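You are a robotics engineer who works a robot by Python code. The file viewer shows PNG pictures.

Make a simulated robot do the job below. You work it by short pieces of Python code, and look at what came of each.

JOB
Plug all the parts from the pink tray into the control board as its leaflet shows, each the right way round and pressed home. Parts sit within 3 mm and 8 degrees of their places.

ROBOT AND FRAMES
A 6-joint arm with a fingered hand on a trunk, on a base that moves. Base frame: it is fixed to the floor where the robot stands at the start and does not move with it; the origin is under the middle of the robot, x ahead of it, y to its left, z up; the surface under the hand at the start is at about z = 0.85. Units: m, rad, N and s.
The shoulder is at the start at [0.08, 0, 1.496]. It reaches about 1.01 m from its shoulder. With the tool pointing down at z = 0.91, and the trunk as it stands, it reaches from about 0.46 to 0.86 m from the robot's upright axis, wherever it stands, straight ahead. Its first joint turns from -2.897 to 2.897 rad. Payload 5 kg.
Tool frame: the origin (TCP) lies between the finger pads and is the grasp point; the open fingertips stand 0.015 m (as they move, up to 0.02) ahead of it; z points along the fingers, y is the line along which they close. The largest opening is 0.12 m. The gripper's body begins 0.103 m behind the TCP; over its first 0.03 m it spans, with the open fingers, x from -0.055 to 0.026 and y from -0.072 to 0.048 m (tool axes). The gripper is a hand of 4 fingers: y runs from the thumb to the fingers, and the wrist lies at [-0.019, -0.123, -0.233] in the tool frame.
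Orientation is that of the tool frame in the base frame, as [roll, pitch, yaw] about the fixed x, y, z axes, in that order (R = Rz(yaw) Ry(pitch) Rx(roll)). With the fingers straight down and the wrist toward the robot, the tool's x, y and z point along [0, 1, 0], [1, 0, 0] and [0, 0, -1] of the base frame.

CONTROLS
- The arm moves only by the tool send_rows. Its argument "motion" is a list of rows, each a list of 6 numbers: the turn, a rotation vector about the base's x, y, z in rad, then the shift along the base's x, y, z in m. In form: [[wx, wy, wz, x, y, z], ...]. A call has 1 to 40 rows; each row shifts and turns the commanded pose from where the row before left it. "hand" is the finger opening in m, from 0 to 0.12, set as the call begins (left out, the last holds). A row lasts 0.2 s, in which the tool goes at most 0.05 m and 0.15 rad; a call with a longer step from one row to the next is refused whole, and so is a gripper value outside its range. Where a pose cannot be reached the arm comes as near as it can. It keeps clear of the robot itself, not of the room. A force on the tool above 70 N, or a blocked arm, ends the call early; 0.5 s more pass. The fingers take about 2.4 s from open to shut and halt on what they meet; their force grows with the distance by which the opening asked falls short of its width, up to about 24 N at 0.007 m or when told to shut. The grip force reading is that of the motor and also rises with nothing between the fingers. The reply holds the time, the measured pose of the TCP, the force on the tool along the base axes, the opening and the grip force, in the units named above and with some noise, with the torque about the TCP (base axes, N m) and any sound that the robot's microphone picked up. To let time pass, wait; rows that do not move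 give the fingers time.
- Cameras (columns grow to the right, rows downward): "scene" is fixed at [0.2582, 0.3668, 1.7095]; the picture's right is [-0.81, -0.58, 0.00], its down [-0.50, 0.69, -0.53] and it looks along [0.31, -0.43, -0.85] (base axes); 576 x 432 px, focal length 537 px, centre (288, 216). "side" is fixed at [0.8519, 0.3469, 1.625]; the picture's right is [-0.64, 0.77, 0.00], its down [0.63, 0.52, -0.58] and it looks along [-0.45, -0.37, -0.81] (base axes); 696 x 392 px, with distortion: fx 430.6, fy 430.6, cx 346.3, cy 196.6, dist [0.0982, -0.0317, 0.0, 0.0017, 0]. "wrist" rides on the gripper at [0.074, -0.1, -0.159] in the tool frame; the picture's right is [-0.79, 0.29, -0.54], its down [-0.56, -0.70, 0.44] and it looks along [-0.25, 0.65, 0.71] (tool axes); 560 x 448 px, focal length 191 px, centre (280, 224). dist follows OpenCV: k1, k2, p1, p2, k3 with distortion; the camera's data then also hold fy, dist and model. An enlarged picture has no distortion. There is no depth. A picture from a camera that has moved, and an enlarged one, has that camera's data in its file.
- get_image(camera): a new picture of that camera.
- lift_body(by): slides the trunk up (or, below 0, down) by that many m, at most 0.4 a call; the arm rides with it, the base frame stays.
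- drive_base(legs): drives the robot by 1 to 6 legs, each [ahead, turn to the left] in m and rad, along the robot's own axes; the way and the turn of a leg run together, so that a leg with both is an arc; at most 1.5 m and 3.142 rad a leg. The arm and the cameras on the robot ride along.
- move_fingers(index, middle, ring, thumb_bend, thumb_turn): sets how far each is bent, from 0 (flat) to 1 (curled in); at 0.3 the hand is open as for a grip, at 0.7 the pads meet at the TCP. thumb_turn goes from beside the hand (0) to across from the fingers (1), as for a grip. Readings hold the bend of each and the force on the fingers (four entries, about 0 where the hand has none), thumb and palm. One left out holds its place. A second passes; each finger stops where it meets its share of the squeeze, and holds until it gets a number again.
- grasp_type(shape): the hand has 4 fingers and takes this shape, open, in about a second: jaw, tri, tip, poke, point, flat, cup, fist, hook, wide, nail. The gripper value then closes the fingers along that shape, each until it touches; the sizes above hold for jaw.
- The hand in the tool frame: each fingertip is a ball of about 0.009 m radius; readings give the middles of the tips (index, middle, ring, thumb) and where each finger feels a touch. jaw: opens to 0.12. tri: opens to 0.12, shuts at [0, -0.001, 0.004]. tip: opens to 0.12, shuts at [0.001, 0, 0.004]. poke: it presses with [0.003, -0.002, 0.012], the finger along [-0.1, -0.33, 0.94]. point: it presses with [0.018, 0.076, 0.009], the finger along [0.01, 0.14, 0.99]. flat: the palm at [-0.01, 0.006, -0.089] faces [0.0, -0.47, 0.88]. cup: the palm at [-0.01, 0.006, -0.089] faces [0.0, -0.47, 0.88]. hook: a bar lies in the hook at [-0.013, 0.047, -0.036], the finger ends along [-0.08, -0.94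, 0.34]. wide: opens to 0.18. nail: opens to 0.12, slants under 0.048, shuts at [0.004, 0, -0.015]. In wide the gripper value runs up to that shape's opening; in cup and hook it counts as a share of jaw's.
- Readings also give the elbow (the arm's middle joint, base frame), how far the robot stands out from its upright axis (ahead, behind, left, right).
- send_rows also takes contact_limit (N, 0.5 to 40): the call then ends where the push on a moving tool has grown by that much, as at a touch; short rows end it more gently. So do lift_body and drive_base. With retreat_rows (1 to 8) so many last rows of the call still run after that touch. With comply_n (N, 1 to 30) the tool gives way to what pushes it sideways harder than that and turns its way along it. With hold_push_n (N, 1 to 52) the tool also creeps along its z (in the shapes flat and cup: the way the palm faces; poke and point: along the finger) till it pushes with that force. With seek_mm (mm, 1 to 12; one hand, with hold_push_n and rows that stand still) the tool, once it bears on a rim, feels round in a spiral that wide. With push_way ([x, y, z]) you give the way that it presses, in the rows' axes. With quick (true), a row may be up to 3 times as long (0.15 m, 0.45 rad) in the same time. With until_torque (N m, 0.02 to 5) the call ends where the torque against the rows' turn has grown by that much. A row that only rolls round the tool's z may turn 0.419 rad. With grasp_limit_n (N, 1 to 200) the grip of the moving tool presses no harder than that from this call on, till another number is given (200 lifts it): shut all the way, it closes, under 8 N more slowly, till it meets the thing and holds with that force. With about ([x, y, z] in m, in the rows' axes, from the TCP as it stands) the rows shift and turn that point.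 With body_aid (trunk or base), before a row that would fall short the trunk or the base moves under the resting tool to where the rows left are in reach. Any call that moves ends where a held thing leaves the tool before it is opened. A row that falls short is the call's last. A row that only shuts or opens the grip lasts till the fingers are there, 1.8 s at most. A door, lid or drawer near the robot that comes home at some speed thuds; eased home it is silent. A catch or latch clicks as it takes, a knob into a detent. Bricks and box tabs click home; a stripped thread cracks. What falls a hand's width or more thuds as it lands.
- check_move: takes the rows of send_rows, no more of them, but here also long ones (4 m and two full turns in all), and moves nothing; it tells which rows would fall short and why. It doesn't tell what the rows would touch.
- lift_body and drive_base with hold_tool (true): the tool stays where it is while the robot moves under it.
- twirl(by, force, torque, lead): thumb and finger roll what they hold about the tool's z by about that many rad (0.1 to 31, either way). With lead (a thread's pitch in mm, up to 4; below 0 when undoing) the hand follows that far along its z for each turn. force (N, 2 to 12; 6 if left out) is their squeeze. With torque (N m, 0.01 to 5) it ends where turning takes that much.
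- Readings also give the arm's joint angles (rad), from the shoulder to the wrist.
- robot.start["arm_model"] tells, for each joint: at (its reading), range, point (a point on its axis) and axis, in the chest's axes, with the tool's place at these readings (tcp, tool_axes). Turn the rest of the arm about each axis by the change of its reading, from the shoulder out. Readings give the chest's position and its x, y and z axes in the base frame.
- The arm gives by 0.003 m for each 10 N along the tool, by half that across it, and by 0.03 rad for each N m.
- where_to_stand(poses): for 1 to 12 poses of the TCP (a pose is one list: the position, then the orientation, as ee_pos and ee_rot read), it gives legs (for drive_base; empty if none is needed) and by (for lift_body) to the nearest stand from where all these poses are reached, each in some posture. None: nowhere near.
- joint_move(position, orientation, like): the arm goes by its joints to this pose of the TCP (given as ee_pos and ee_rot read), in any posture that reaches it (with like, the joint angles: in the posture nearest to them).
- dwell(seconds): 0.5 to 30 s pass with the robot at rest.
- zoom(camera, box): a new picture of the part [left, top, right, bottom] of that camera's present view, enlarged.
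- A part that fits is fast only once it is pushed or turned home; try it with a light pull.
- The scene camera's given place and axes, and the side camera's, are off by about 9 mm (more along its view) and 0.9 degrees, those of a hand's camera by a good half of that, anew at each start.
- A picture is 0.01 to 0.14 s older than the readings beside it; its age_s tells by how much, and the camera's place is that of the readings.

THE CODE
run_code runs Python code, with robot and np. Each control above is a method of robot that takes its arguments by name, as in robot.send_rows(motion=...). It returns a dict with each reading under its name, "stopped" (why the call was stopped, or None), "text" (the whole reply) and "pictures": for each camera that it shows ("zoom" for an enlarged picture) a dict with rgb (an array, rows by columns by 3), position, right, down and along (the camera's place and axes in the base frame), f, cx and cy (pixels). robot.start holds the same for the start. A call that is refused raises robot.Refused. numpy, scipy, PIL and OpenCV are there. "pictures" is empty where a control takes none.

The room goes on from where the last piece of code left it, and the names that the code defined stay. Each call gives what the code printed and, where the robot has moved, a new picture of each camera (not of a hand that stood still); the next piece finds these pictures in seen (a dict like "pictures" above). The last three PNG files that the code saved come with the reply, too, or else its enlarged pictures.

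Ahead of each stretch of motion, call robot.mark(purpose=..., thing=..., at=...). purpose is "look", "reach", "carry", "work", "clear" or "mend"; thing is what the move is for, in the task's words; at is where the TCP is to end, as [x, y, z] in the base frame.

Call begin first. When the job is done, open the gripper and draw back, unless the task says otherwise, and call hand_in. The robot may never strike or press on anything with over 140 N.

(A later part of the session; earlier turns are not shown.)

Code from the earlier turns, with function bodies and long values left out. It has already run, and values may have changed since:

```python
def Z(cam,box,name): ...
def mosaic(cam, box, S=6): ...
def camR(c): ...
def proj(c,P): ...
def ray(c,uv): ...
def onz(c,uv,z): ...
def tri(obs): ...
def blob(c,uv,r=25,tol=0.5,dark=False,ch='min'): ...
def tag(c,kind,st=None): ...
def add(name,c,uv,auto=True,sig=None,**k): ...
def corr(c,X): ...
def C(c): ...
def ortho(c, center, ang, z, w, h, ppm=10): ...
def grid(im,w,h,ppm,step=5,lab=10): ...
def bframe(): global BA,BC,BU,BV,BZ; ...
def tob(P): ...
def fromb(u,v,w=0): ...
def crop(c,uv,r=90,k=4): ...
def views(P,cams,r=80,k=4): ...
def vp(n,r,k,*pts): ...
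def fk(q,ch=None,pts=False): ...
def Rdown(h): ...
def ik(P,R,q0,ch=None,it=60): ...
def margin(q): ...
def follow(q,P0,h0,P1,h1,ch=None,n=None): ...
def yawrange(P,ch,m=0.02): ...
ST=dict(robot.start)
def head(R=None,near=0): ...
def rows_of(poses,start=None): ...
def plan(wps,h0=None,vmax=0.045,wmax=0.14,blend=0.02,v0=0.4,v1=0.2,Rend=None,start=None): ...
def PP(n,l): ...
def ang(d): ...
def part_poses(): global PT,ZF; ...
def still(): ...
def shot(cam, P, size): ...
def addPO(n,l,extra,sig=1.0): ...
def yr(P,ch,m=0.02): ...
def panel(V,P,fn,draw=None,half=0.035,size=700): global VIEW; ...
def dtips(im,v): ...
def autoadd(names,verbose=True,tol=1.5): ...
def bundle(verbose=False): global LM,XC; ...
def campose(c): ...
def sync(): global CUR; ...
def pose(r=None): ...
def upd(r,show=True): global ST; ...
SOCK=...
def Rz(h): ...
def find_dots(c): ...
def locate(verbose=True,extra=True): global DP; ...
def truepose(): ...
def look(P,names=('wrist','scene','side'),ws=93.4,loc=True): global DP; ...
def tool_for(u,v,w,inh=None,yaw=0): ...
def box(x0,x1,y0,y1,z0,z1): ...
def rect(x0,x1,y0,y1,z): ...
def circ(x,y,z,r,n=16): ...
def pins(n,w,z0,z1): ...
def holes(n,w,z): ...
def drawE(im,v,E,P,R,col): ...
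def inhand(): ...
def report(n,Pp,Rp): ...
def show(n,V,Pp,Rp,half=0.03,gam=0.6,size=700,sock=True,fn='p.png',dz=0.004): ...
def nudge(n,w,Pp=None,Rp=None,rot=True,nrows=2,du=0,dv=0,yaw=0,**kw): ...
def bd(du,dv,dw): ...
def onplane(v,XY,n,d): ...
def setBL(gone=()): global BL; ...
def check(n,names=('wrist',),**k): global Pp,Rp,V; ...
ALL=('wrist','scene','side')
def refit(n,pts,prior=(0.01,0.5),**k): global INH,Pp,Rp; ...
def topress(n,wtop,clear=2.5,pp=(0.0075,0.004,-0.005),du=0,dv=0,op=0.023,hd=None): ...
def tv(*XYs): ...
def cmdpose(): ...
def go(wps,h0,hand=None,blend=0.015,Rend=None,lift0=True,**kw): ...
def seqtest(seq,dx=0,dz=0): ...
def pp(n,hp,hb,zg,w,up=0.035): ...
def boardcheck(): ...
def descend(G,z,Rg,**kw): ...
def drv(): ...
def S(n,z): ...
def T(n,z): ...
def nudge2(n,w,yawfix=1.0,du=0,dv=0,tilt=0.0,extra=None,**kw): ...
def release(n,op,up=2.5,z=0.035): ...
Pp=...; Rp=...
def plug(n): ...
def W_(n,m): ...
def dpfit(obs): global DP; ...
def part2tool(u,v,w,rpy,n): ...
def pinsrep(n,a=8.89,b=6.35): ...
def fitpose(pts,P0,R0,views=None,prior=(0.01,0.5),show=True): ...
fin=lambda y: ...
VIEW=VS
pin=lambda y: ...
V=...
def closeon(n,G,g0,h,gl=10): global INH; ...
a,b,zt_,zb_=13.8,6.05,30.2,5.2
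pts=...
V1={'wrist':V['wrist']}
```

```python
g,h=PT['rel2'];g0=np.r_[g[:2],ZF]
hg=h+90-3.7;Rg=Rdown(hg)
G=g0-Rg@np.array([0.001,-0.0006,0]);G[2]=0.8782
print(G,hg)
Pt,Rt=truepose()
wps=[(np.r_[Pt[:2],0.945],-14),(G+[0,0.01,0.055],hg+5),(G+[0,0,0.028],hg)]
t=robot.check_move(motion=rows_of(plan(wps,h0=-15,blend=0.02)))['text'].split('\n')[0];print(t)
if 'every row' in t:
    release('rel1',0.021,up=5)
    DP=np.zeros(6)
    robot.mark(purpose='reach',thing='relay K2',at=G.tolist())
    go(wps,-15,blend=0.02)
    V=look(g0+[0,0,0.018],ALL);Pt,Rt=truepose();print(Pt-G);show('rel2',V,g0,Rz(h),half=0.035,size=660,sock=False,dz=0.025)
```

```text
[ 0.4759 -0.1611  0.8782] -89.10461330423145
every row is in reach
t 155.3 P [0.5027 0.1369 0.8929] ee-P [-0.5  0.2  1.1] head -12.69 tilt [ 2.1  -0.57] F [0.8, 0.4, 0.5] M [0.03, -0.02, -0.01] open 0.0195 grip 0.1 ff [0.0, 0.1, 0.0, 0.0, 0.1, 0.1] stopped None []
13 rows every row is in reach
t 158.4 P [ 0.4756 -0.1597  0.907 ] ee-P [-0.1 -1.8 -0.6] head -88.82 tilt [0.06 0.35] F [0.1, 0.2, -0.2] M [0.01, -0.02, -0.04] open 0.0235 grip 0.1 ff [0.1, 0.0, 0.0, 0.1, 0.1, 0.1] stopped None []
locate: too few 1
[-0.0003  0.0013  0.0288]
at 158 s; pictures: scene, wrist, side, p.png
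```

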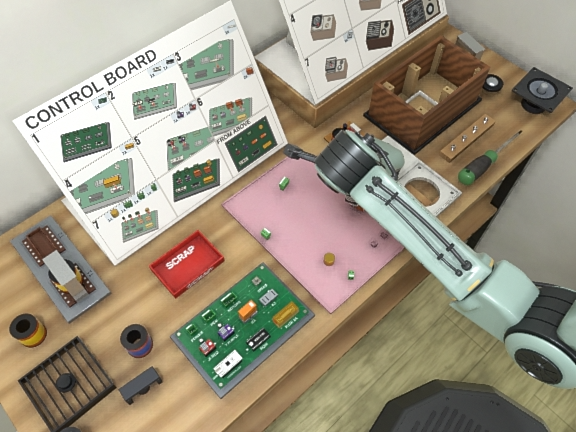

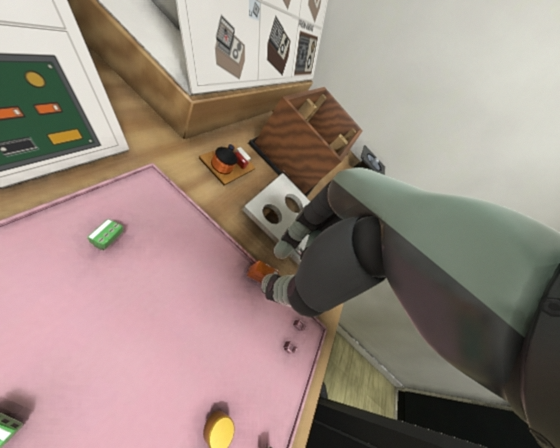

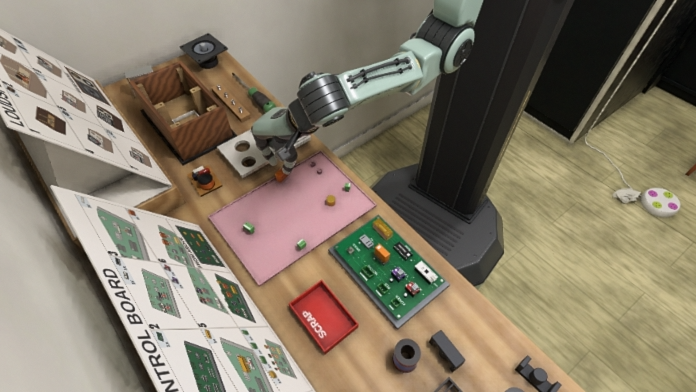

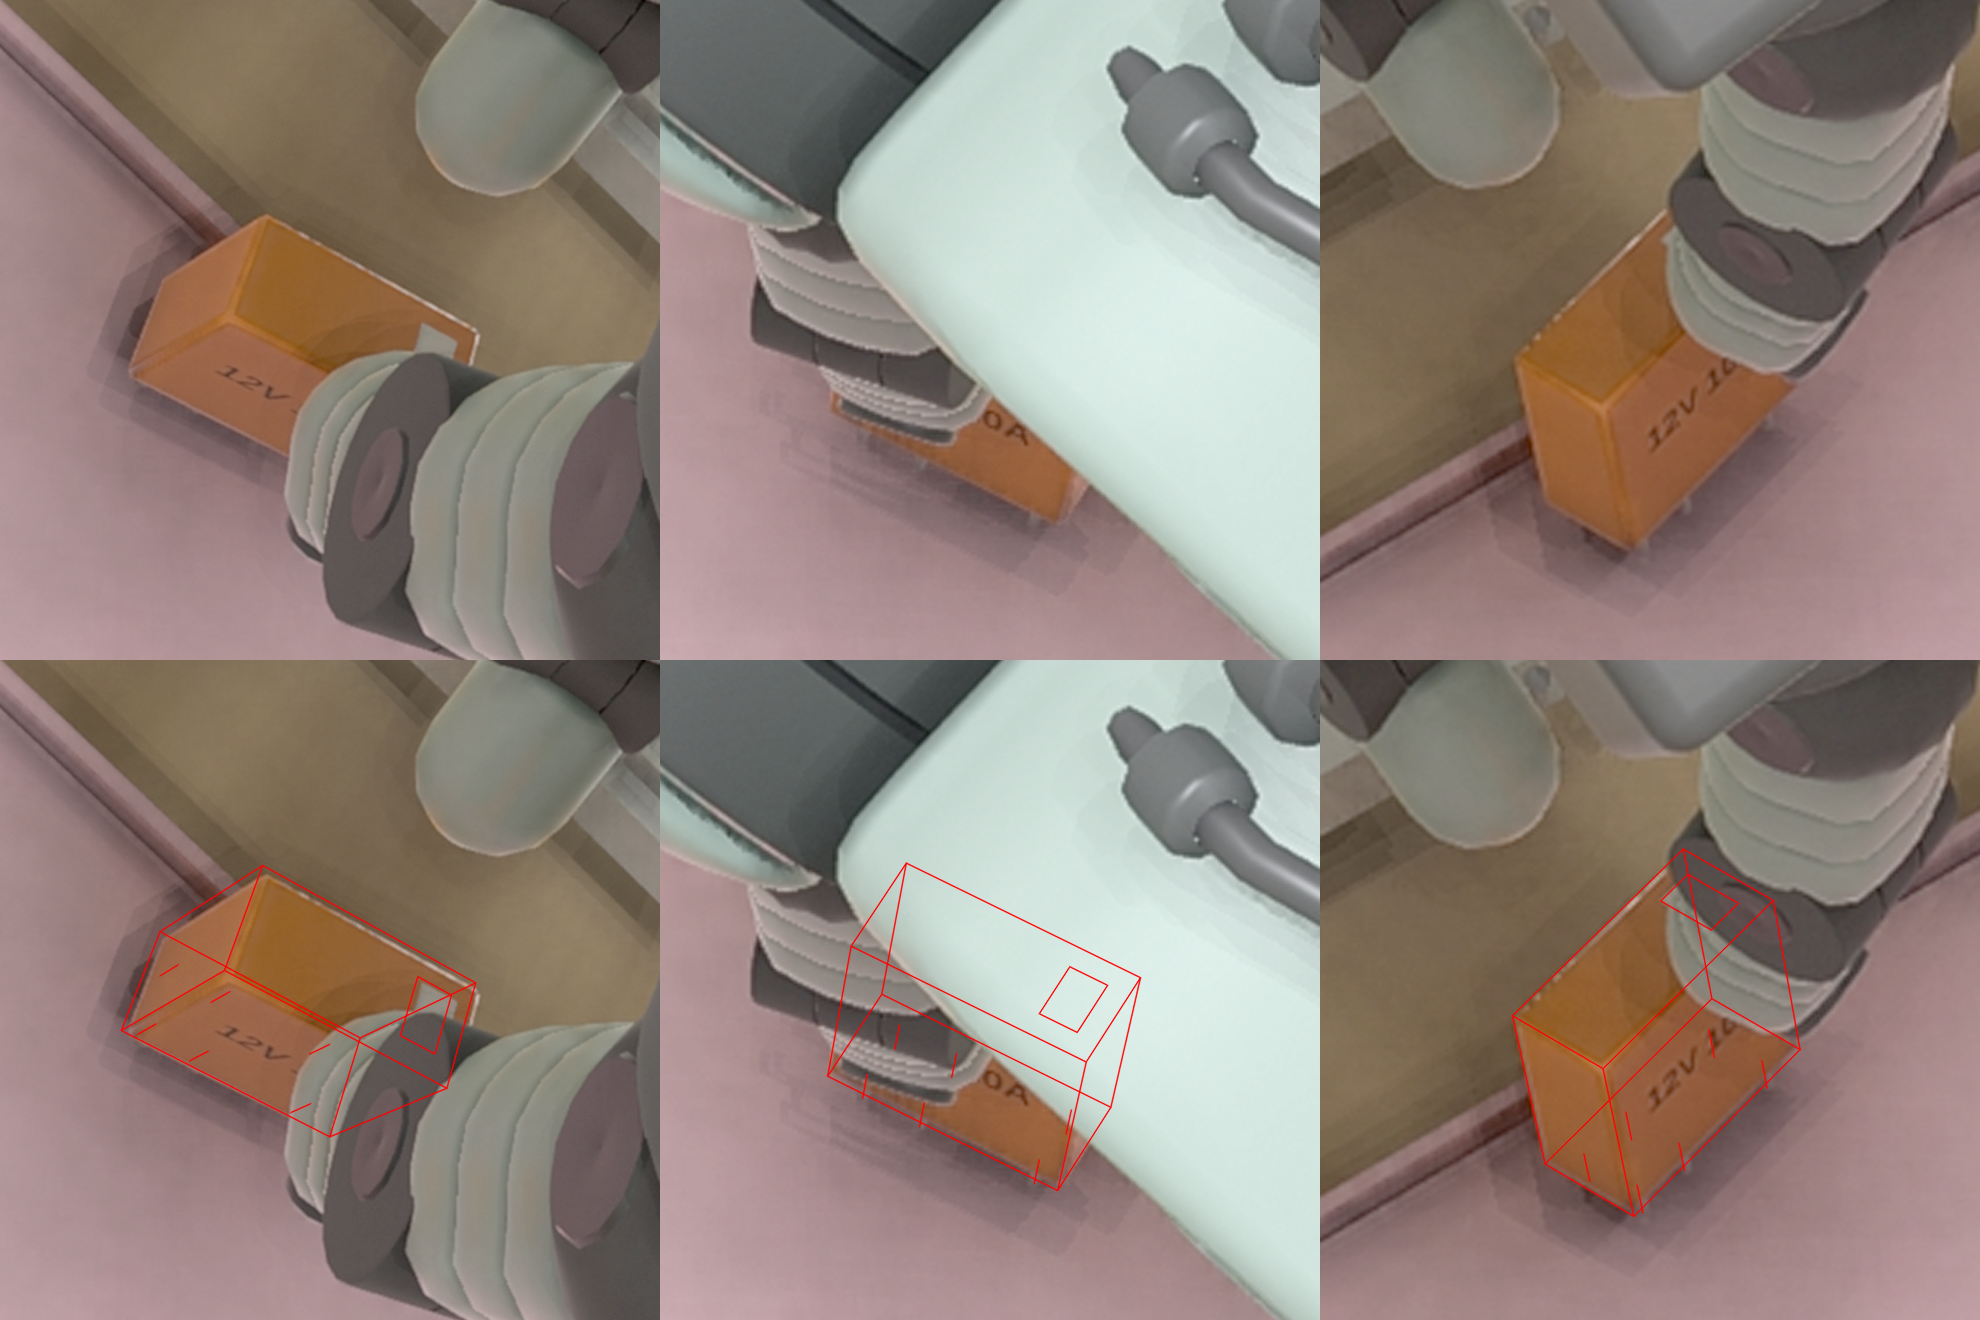

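```python
obs=[(VIEW[0],W_('rel2',m),w) for m,w in [((-a,b,zt_),(266,215)),((-a,-b,zt_),(229,318)),((a,b,zt_),(479,331)),((-a,b,zb_),(163,281)),((-a,-b,zb_),(130,373)),((7,3.5,30.5),(422,322)),((11.5,3.5,30.5),(457,341))]]
dpfit(obs);Pt,Rt=truepose();print(Pt-G)
descend(G,G[2],Rg,hand=0.018,contact_limit=3)
V=look(g0+[0,0,0.018],('wrist','side'));Pt,Rt=truepose();print((Rg.T@(Pt-G)*1000).round(2),ST['fingertips'])
show('rel2',V,g0,Rz(h),half=0.028,size=800,sock=False,dz=0.018)
```

```text
dpfit [ 0.09 -0.25 -0.24  0.59 -0.52 -0.32] [1, 0, 1, -1, -2, -1, 2, -2, -2, 2, 0, 1, -1, 0]
[0.0003 0.0008 0.0285]
t 159.9 P [ 0.4747 -0.161   0.8776] ee-P [-1.4 -1.1  1. ] head -89.23 tilt [-0.15 -0.33] F [-0.3, -0.3, -0.5] M [0.02, 0.0, -0.01] open 0.0189 grip 0.1 ff [0.0, 0.0, 0.0, 0.0, 0.0, 0.1] stopped None []
locate: too few 1
[-1.14 -0.09  0.62] [[0.001, 0.0176, 0.0058], [-0.0107, -0.0035, -0.0564], [-0.0329, -0.0079, -0.0657], [0.0002, -0.0208, 0.0041]]
at 160 s; pictures: scene, wrist, side, p.png
```

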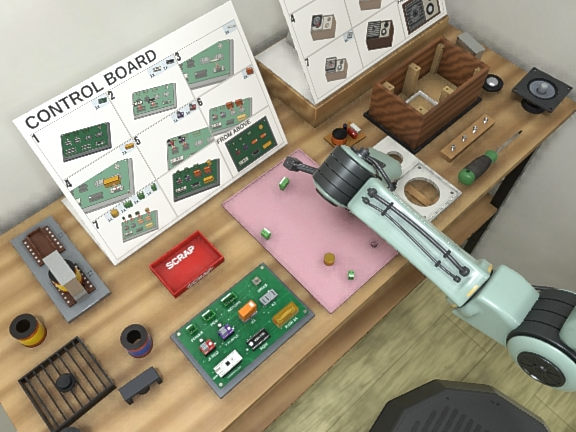

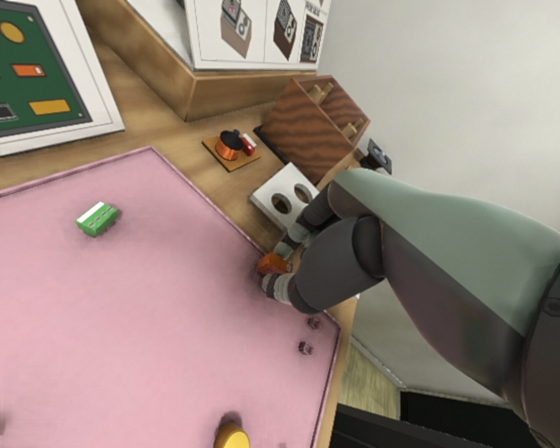

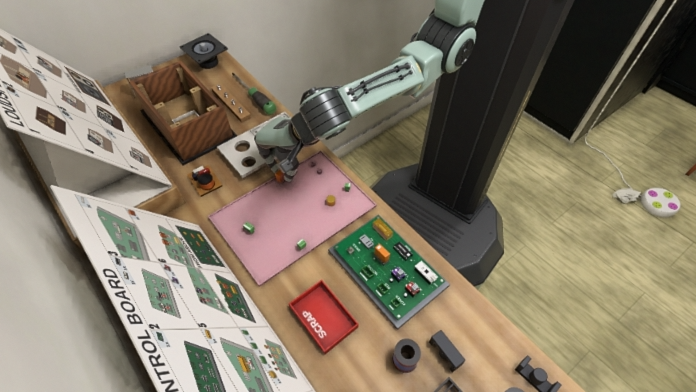

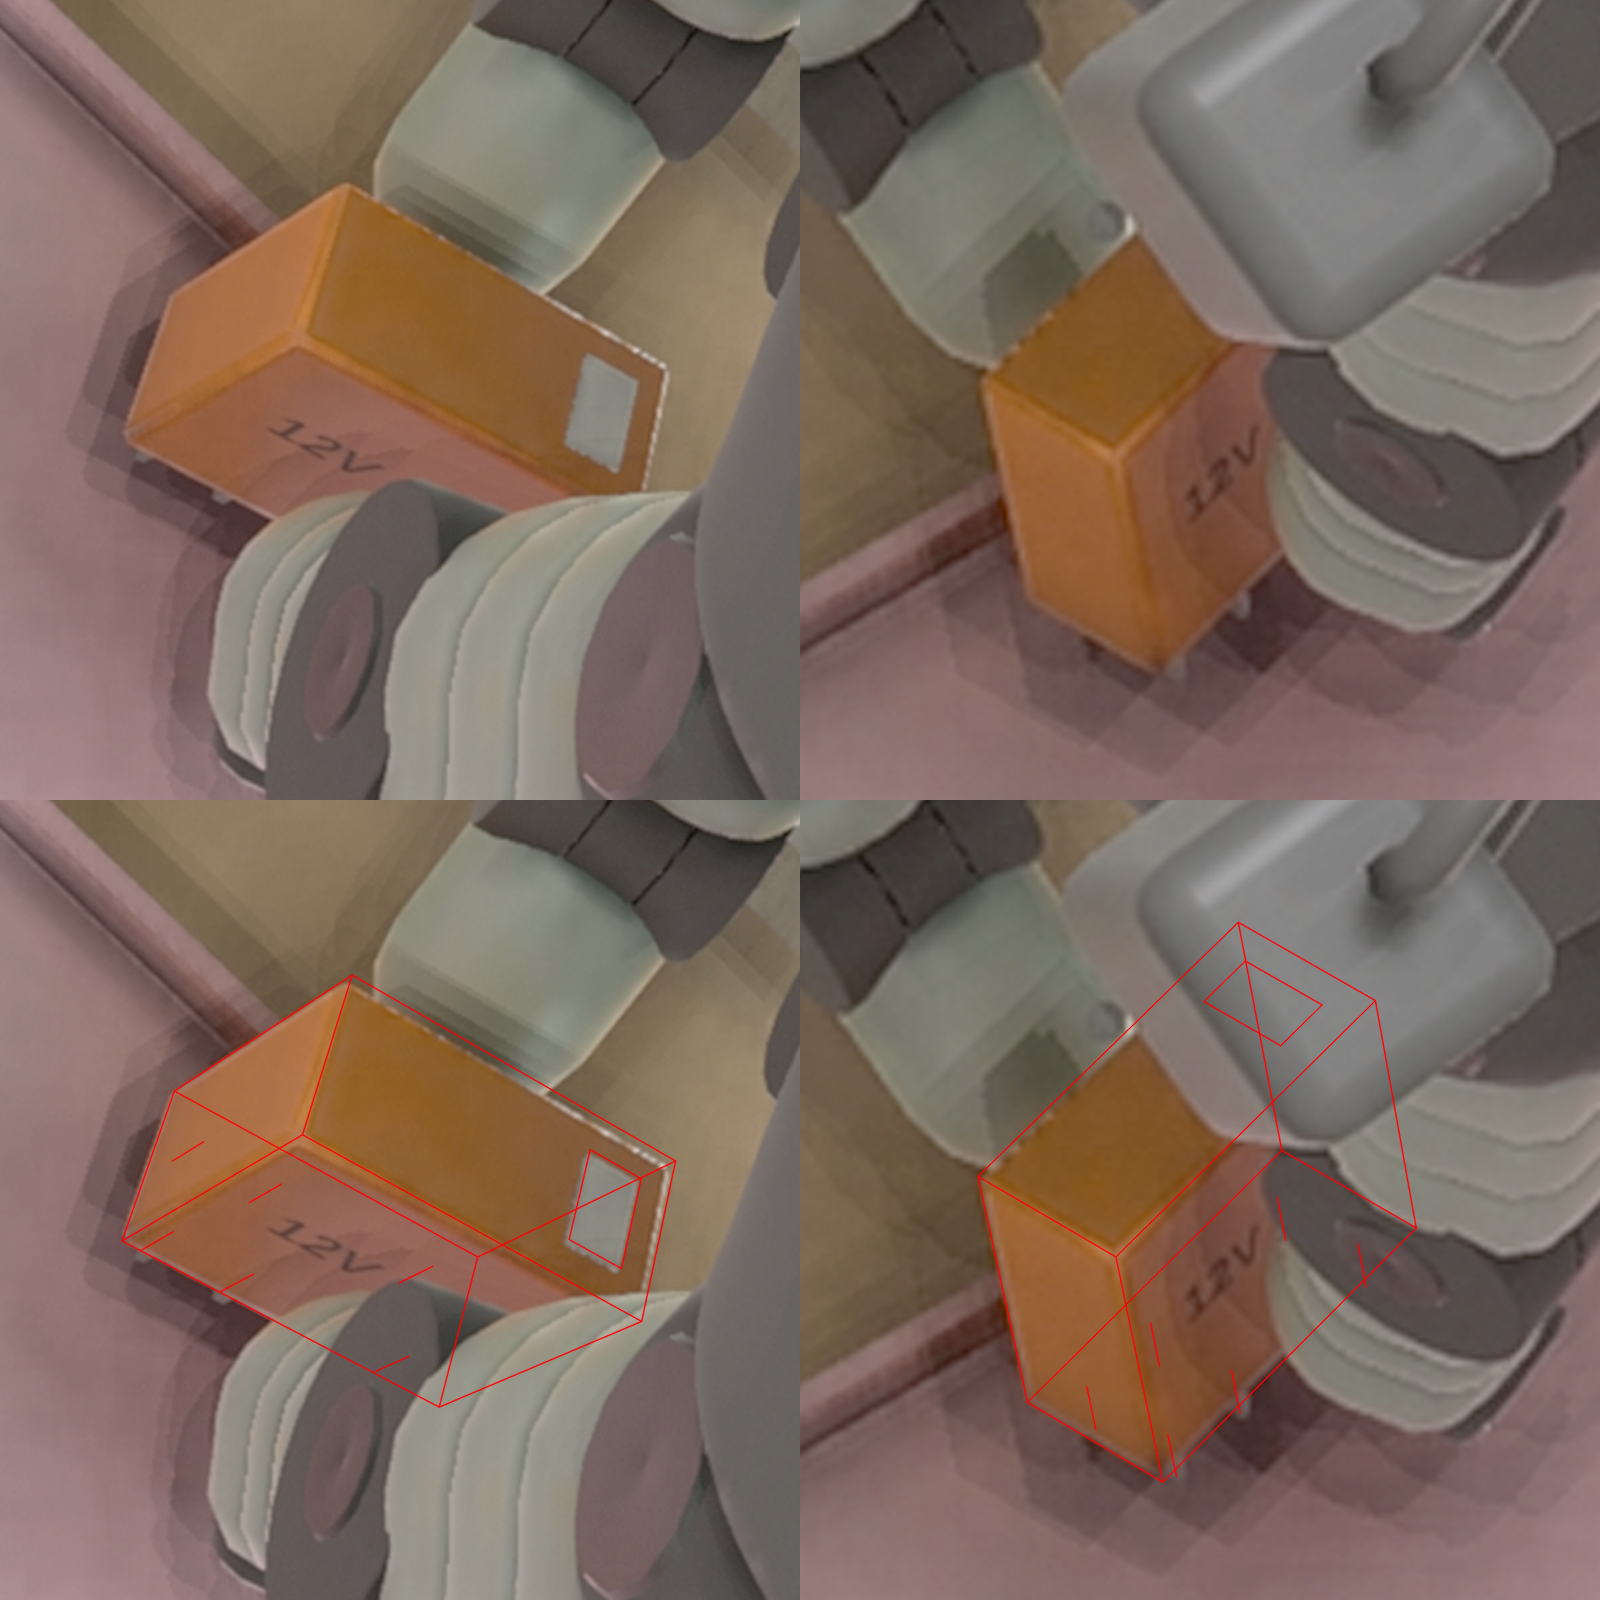

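```python
closeon('rel2',G,g0,h,10)
setBL(gone=['romdot','red','pur','rel1','rel2'])
check('rel2',('wrist','side'),half=0.028,sock=False,dz=0.016)
```

```text
t 161.1 P [ 0.476  -0.1606  0.8788] ee-P [-1.2 -1.1  0.8] head -89.18 tilt [-0.19 -0.3 ] F [-0.5, 1.4, -0.3] M [0.02, 0.03, -0.02] open 0.0102 grip 10.3 ff [8.5, 0.1, 0.0, 0.0, 8.5, 0.1] stopped None ['mean force: [-0.01, 0.12, 0.51]', 'touch: [[0.0014, 0.0074, 0.0044], -, -, [0.0017, -0.0064, 0.0045]]']
[[0.0023, 0.0134, 0.004], [-0.0111, -0.0053, -0.0606], [-0.0325, -0.0077, -0.0696], [-0.0001, -0.0131, 0.0025]]
locate: too few 0
[ 0.9326 -0.2386 25.5883]
locate: too few 0
rel2 du,dv,w (mm) [253.94  33.18 -18.13] roll,pitch,yaw [  0.    0.  -73.8]
at 161 s; pictures: scene, wrist, side, p.png
```

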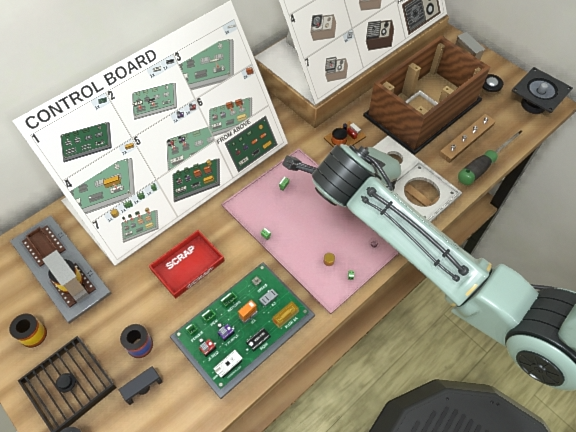

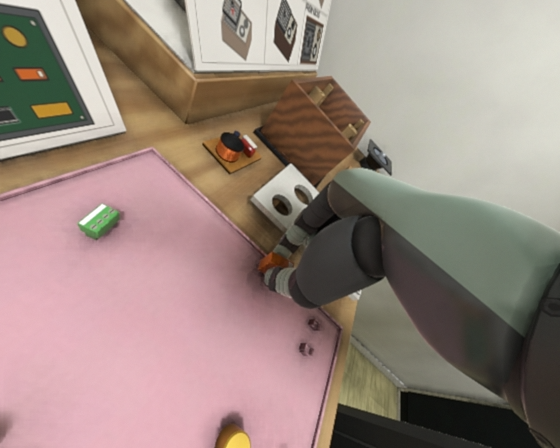

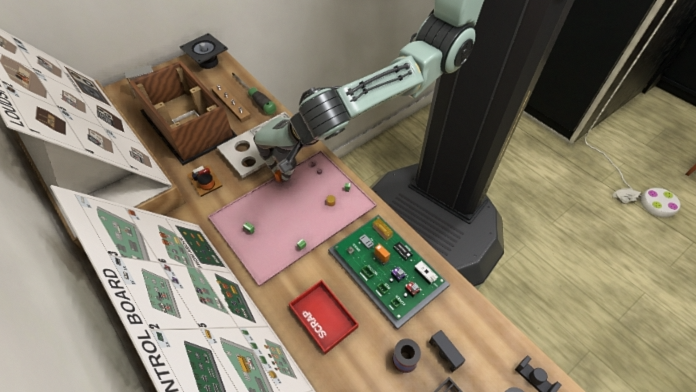

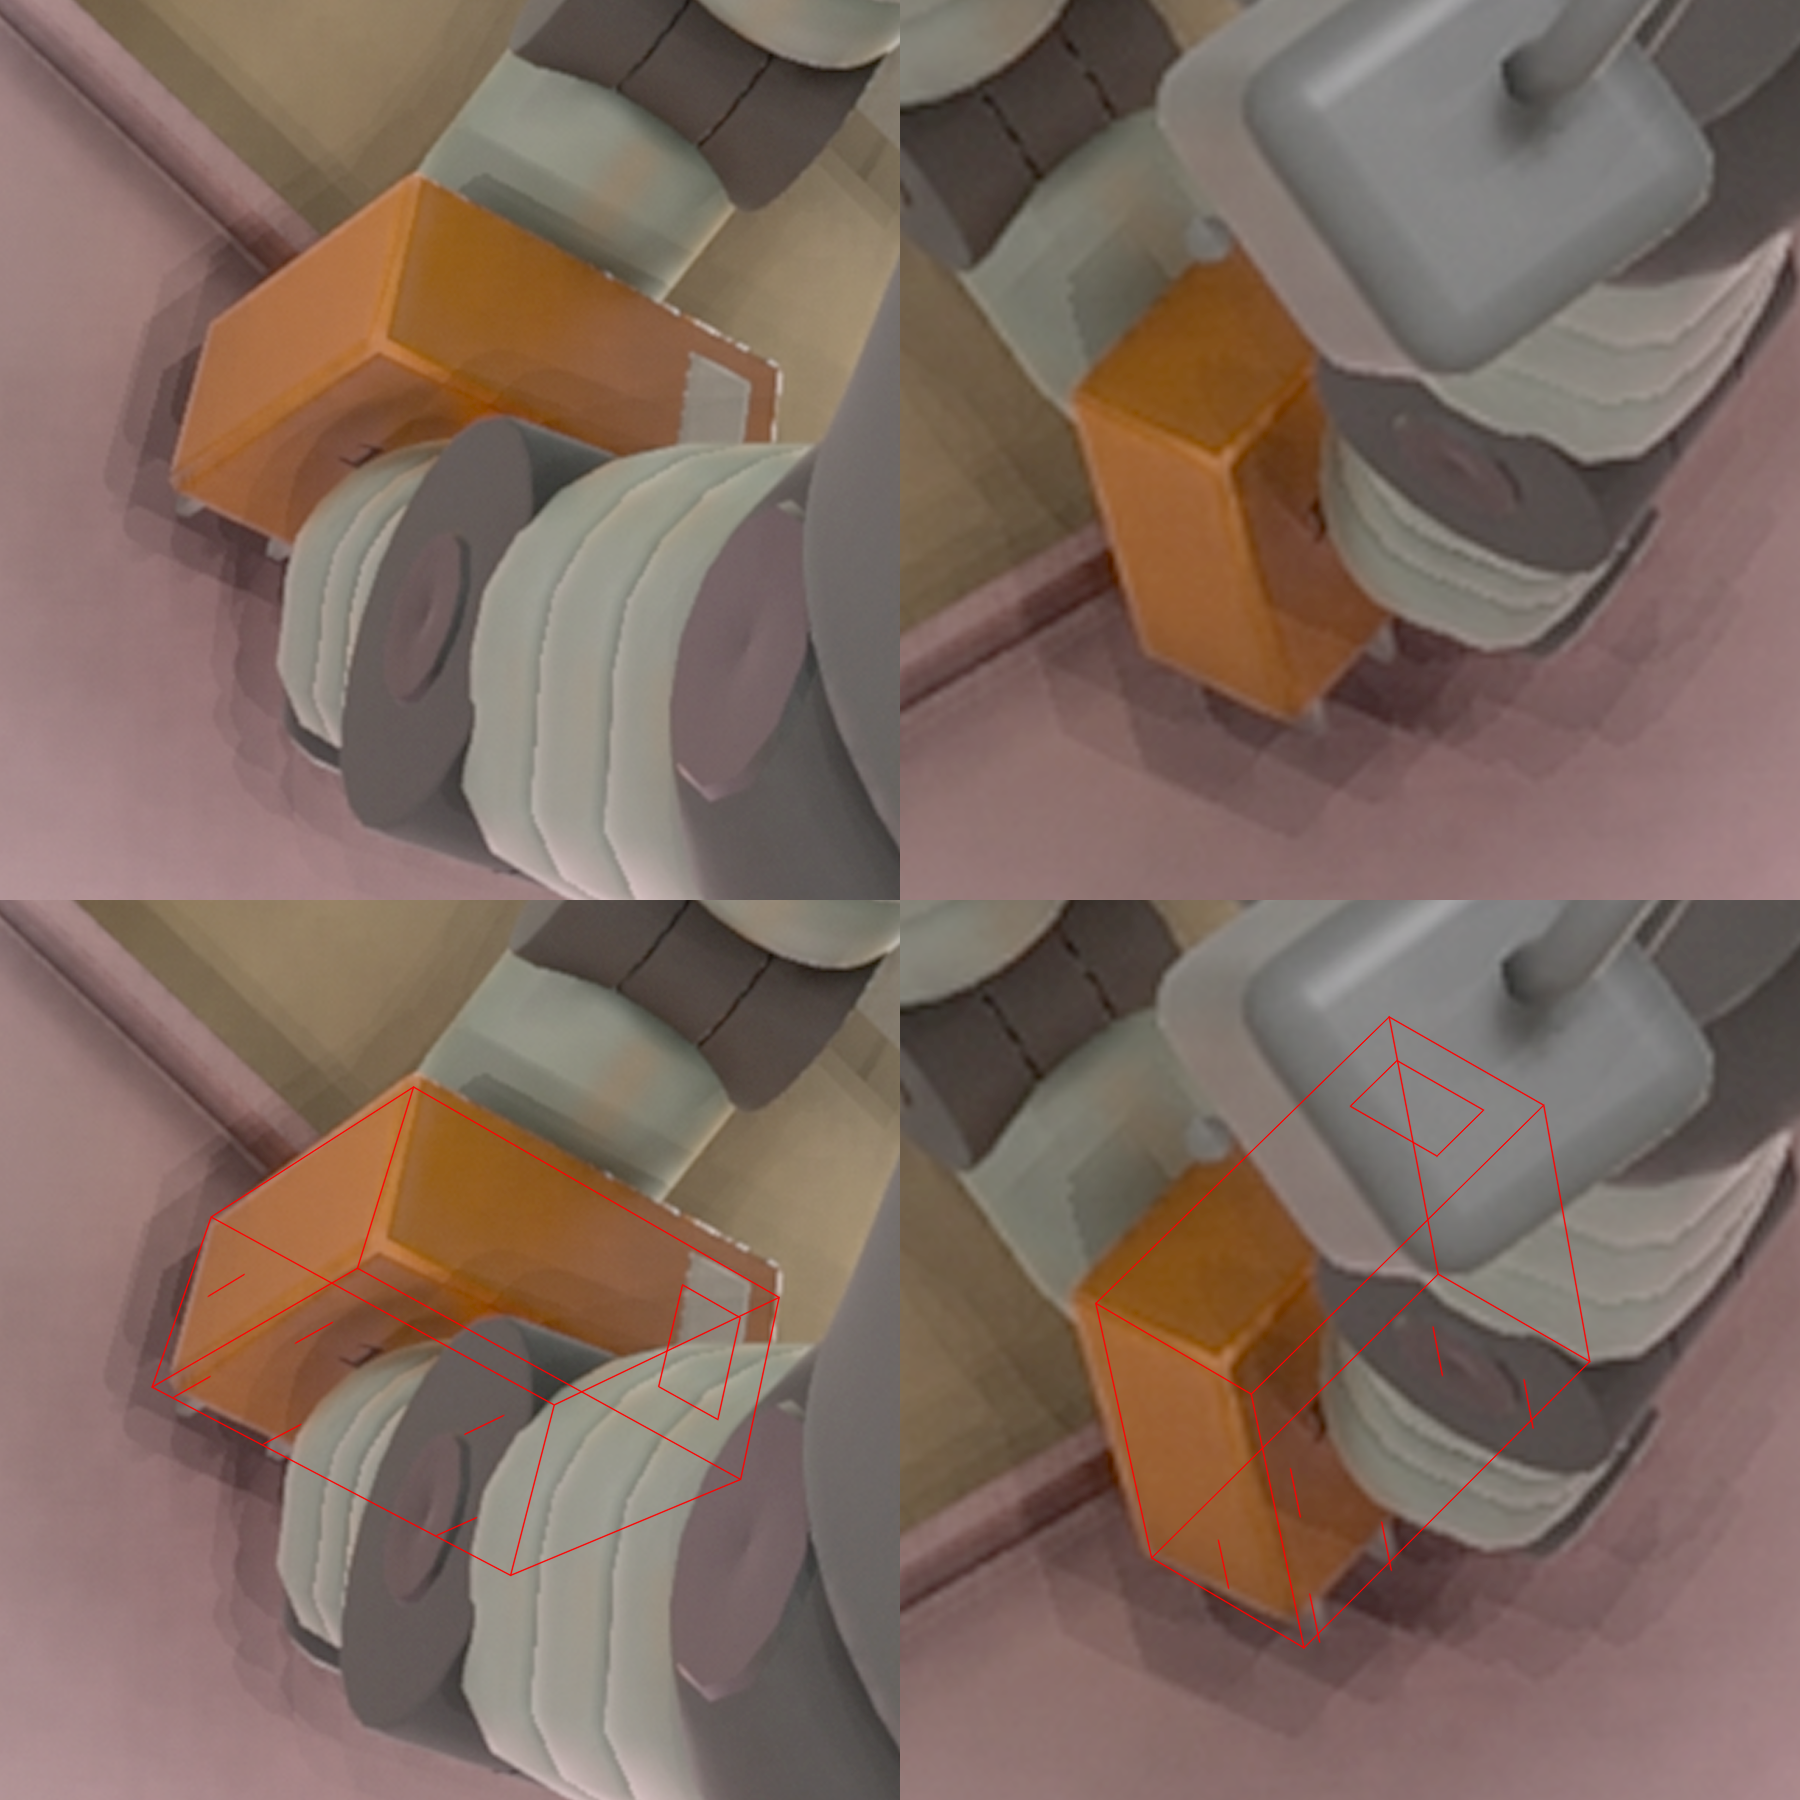

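```python
pts=[((-a,b,zt_),(419,174)),((-a,-b,zt_),(379,347)),((a,b,zt_),(781,367)),((-a,b,zb_),(211,323)),((-a,-b,zb_),(172,481)),((7,3.5,30.5),(691,352)),((11.5,3.5,30.5),(751,382)),
((-a,b,zt_),(1074,397)),((-a,-b,zt_),(1227,463)),((-a,-b,zb_),(1297,720)),((-a,b,zb_),(1146,653)),((-a,-b,zt_),(a,-b,zt_),(1312,362))]
refit('rel2',pts,half=0.028,sock=False,dz=0.016)
G,Rg=tool_for(*SOCK['rel2'],11.5);hg=head(Rg,near=-15);print(G,hg,np.degrees(Rg[:2,2]))
if abs(hg+17)<6 and np.abs(np.degrees(Rg[:2,2])).max()<8:
    robot.mark(purpose='carry',thing='relay K2',at=(G-[0,0,0.0085]).tolist())
    Pt,Rt=truepose()
    go([(Pt+[0,0.002,0.055],-88),(G+[0,0,0.025],hg),(G,hg)],-89,blend=0.022,Rend=Rg)
    print(ST['fingertips'])
    check('rel2',ALL,half=0.028,dz=0.010)
```

```text
fit P [ 0.4767 -0.1607  0.8535] rpy [  -3.8    0.1 -174. ] res [2, -7, 0, -9, 0, -3, 5, -6, -3, -1, 1, -1, -1, 0, 4, -5, 2, 5, 5, 9, 7, 1, -14]
rel2 du,dv,w (mm) [254.26  33.06 -17.79] roll,pitch,yaw [ -3.8   0.1 -72.4]
INH [ 0.7464  0.0529 25.2557]
[0.4933 0.0948 0.908 ] -16.807051974158426 [ 3.9356 -1.0882]
13 rows every row is in reach
t 164.1 P [0.4938 0.0953 0.9085] ee-P [ 0.3 -0.7 -0.7] head -16.93 tilt [ 3.86 -0.73] F [0.8, 0.5, -0.8] M [0.0, -0.02, -0.02] open 0.0107 grip 10.1 ff [8.4, 0.0, 0.0, 0.0, 8.4, 0.1] stopped None ['touch: [[0.0019, 0.0071, 0.0042], -, -, [0.001, -0.0062, 0.0034]]']
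[[0.0023, 0.0134, 0.004], [-0.011, -0.0021, -0.0697], [-0.0339, -0.0047, -0.0786], [-0.0001, -0.0131, 0.0025]]
locate n 25 median px 0.23 bad 1 dpose [-0.5  1.8  0.5  1.3 -1.  -0.2]
rel2 du,dv,w (mm) [-0.06  1.81 11.83] roll,pitch,yaw [-0.2  0.3 -0.1]
at 164 s; pictures: scene, wrist, side, p.png
```

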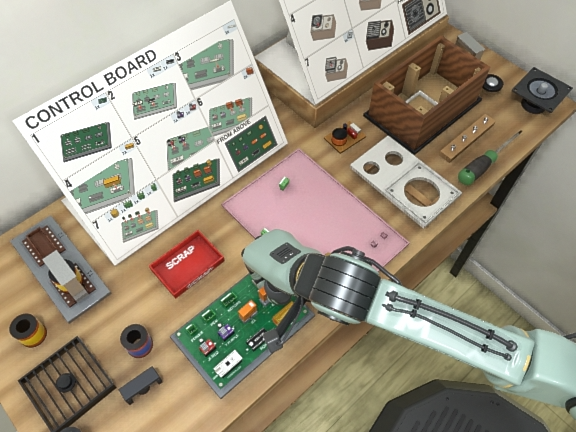

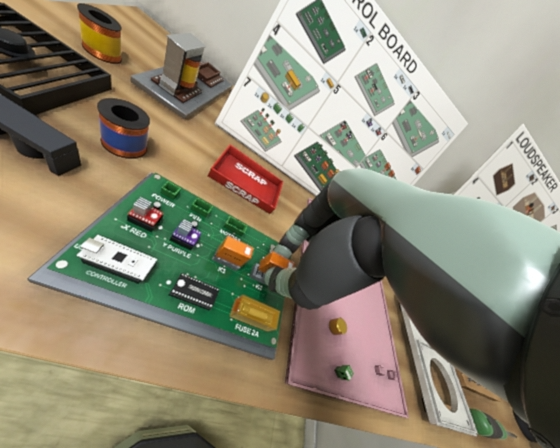

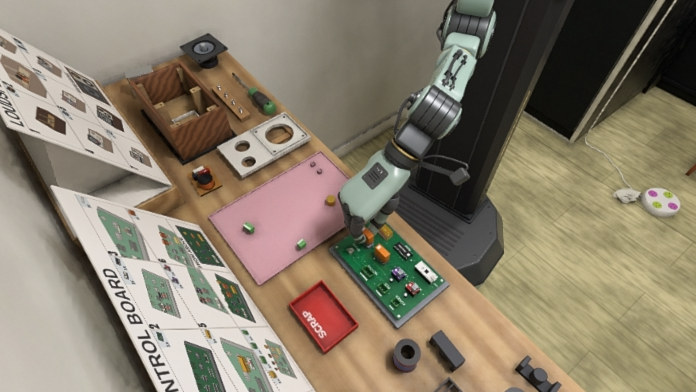

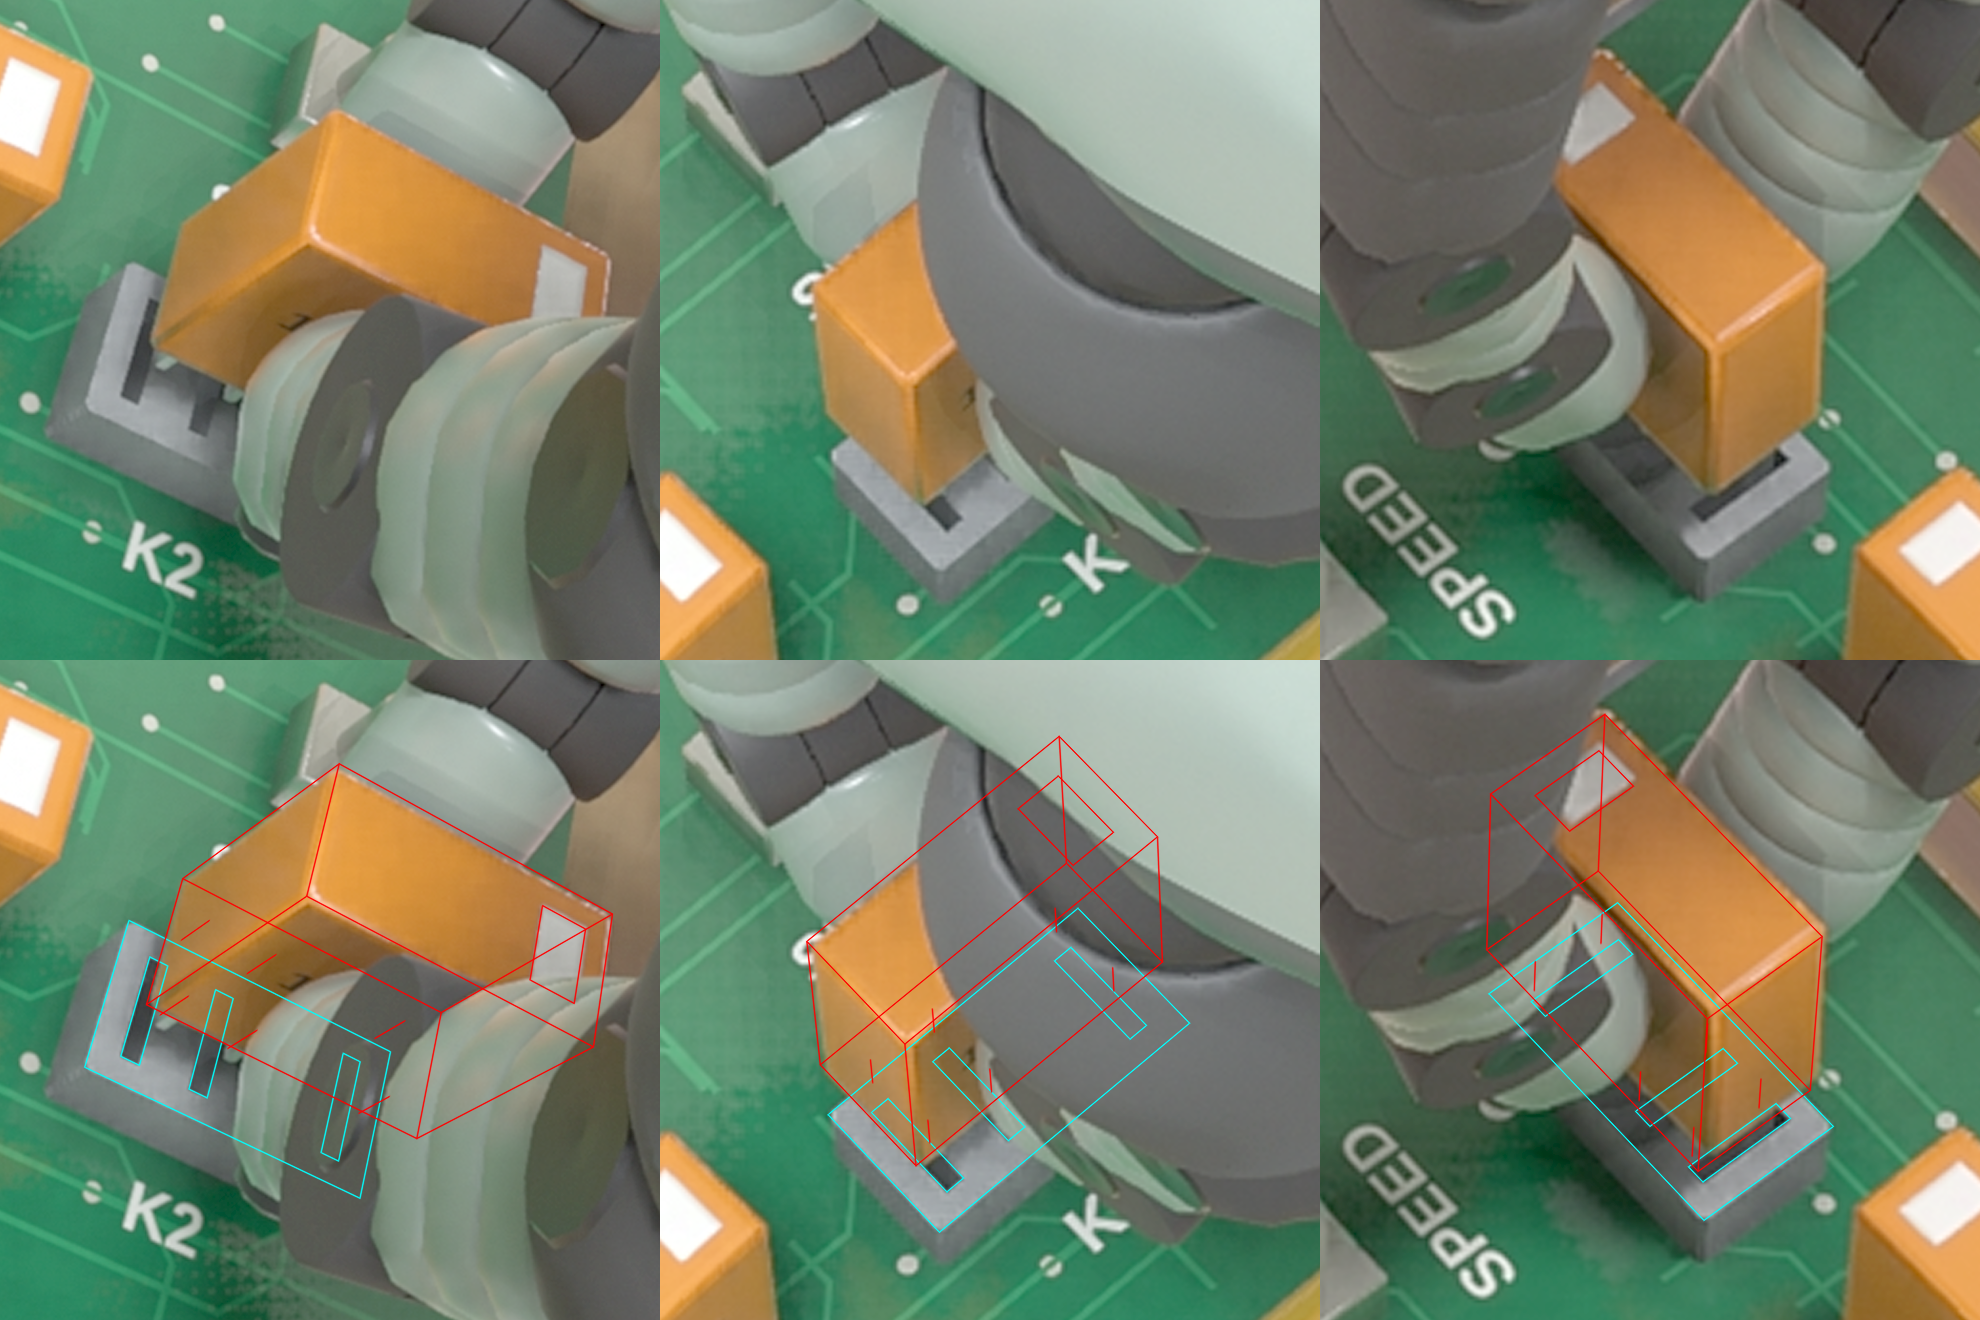

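```python
pts=[((-a,b,zt_),(336,111)),((-a,-b,zt_),(309,243)),((a,b,zt_),(610,255)),((-a,b,zb_),(181,225)),((-a,-b,zb_),(152,347)),((7,3.5,30.5),(543,244)),((11.5,3.5,30.5),(588,267)),
((-a,b,zt_),(815,286)),((-a,-b,zt_),(912,381)),((-a,-b,zb_),(922,503)),((-a,b,zb_),(827,406)),
((-a,-b,zt_),(1825,267)),((-a,b,zt_),(1715,349)),((-a,b,zb_),(1711,493)),((-a,-b,zb_),(1819,418)),((a,-b,zt_),(1601,50)),((11.5,-3.5,30.5),(1597,82)),((7,-3.5,30.5),(1634,117)),((7,3.5,30.5),(1574,163))]
refit('rel2',pts,half=0.028,dz=0.010)
nudge2('rel2',8.8,yawfix=1,tilt=0.8,dv=-0.15,contact_limit=3)
print(ST['fingertips'])
check('rel2',ALL,half=0.028,dz=0.010)
```

```text
fit P [0.4965 0.095  0.8839] rpy [  -0.6    0.7 -100.2] res [5, 0, 5, -2, 2, -1, 3, 0, 0, 2, 3, 1, 1, 0, 0, 0, 0, 2, 1, 3, 0, 4, 0, -1, 1, -1, -1, 6, -3, 0, 3, 2, 3, 3, 1, 2, -1, 3]
rel2 du,dv,w (mm) [-0.28  1.17 12.59] roll,pitch,yaw [-0.6  0.7  1.3]
INH [ 0.9157 -0.551  24.4627]
nudge [-1.53  0.31 -3.79] [-0.66 -0.37 -1.34]
t 165.0 P [0.4918 0.0952 0.9045] ee-P [ 0.2 -1.9  1.1] head -17.83 tilt [ 4.27 -1.44] F [0.0, 1.2, 0.3] M [0.0, 0.0, 0.03] open 0.0101 grip 9.5 ff [8.2, 0.0, 0.1, 0.0, 8.3, 0.0] stopped None ['touch: [[0.0024, 0.0073, 0.0043], -, -, [0.0013, -0.0057, 0.0041]]']
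[[0.0023, 0.0134, 0.004], [-0.011, -0.0021, -0.0697], [-0.0339, -0.0047, -0.0786], [0.001, -0.0146, 0.0037]]
locate n 26 median px 0.19 bad 1 dpose [-0.3  0.7 -1.   0.9 -1.   0.7]
rel2 du,dv,w (mm) [ 0.57 -0.95  9.54] roll,pitch,yaw [-0.   0.2  0.3]
at 165 s; pictures: scene, wrist, side, p.png
```

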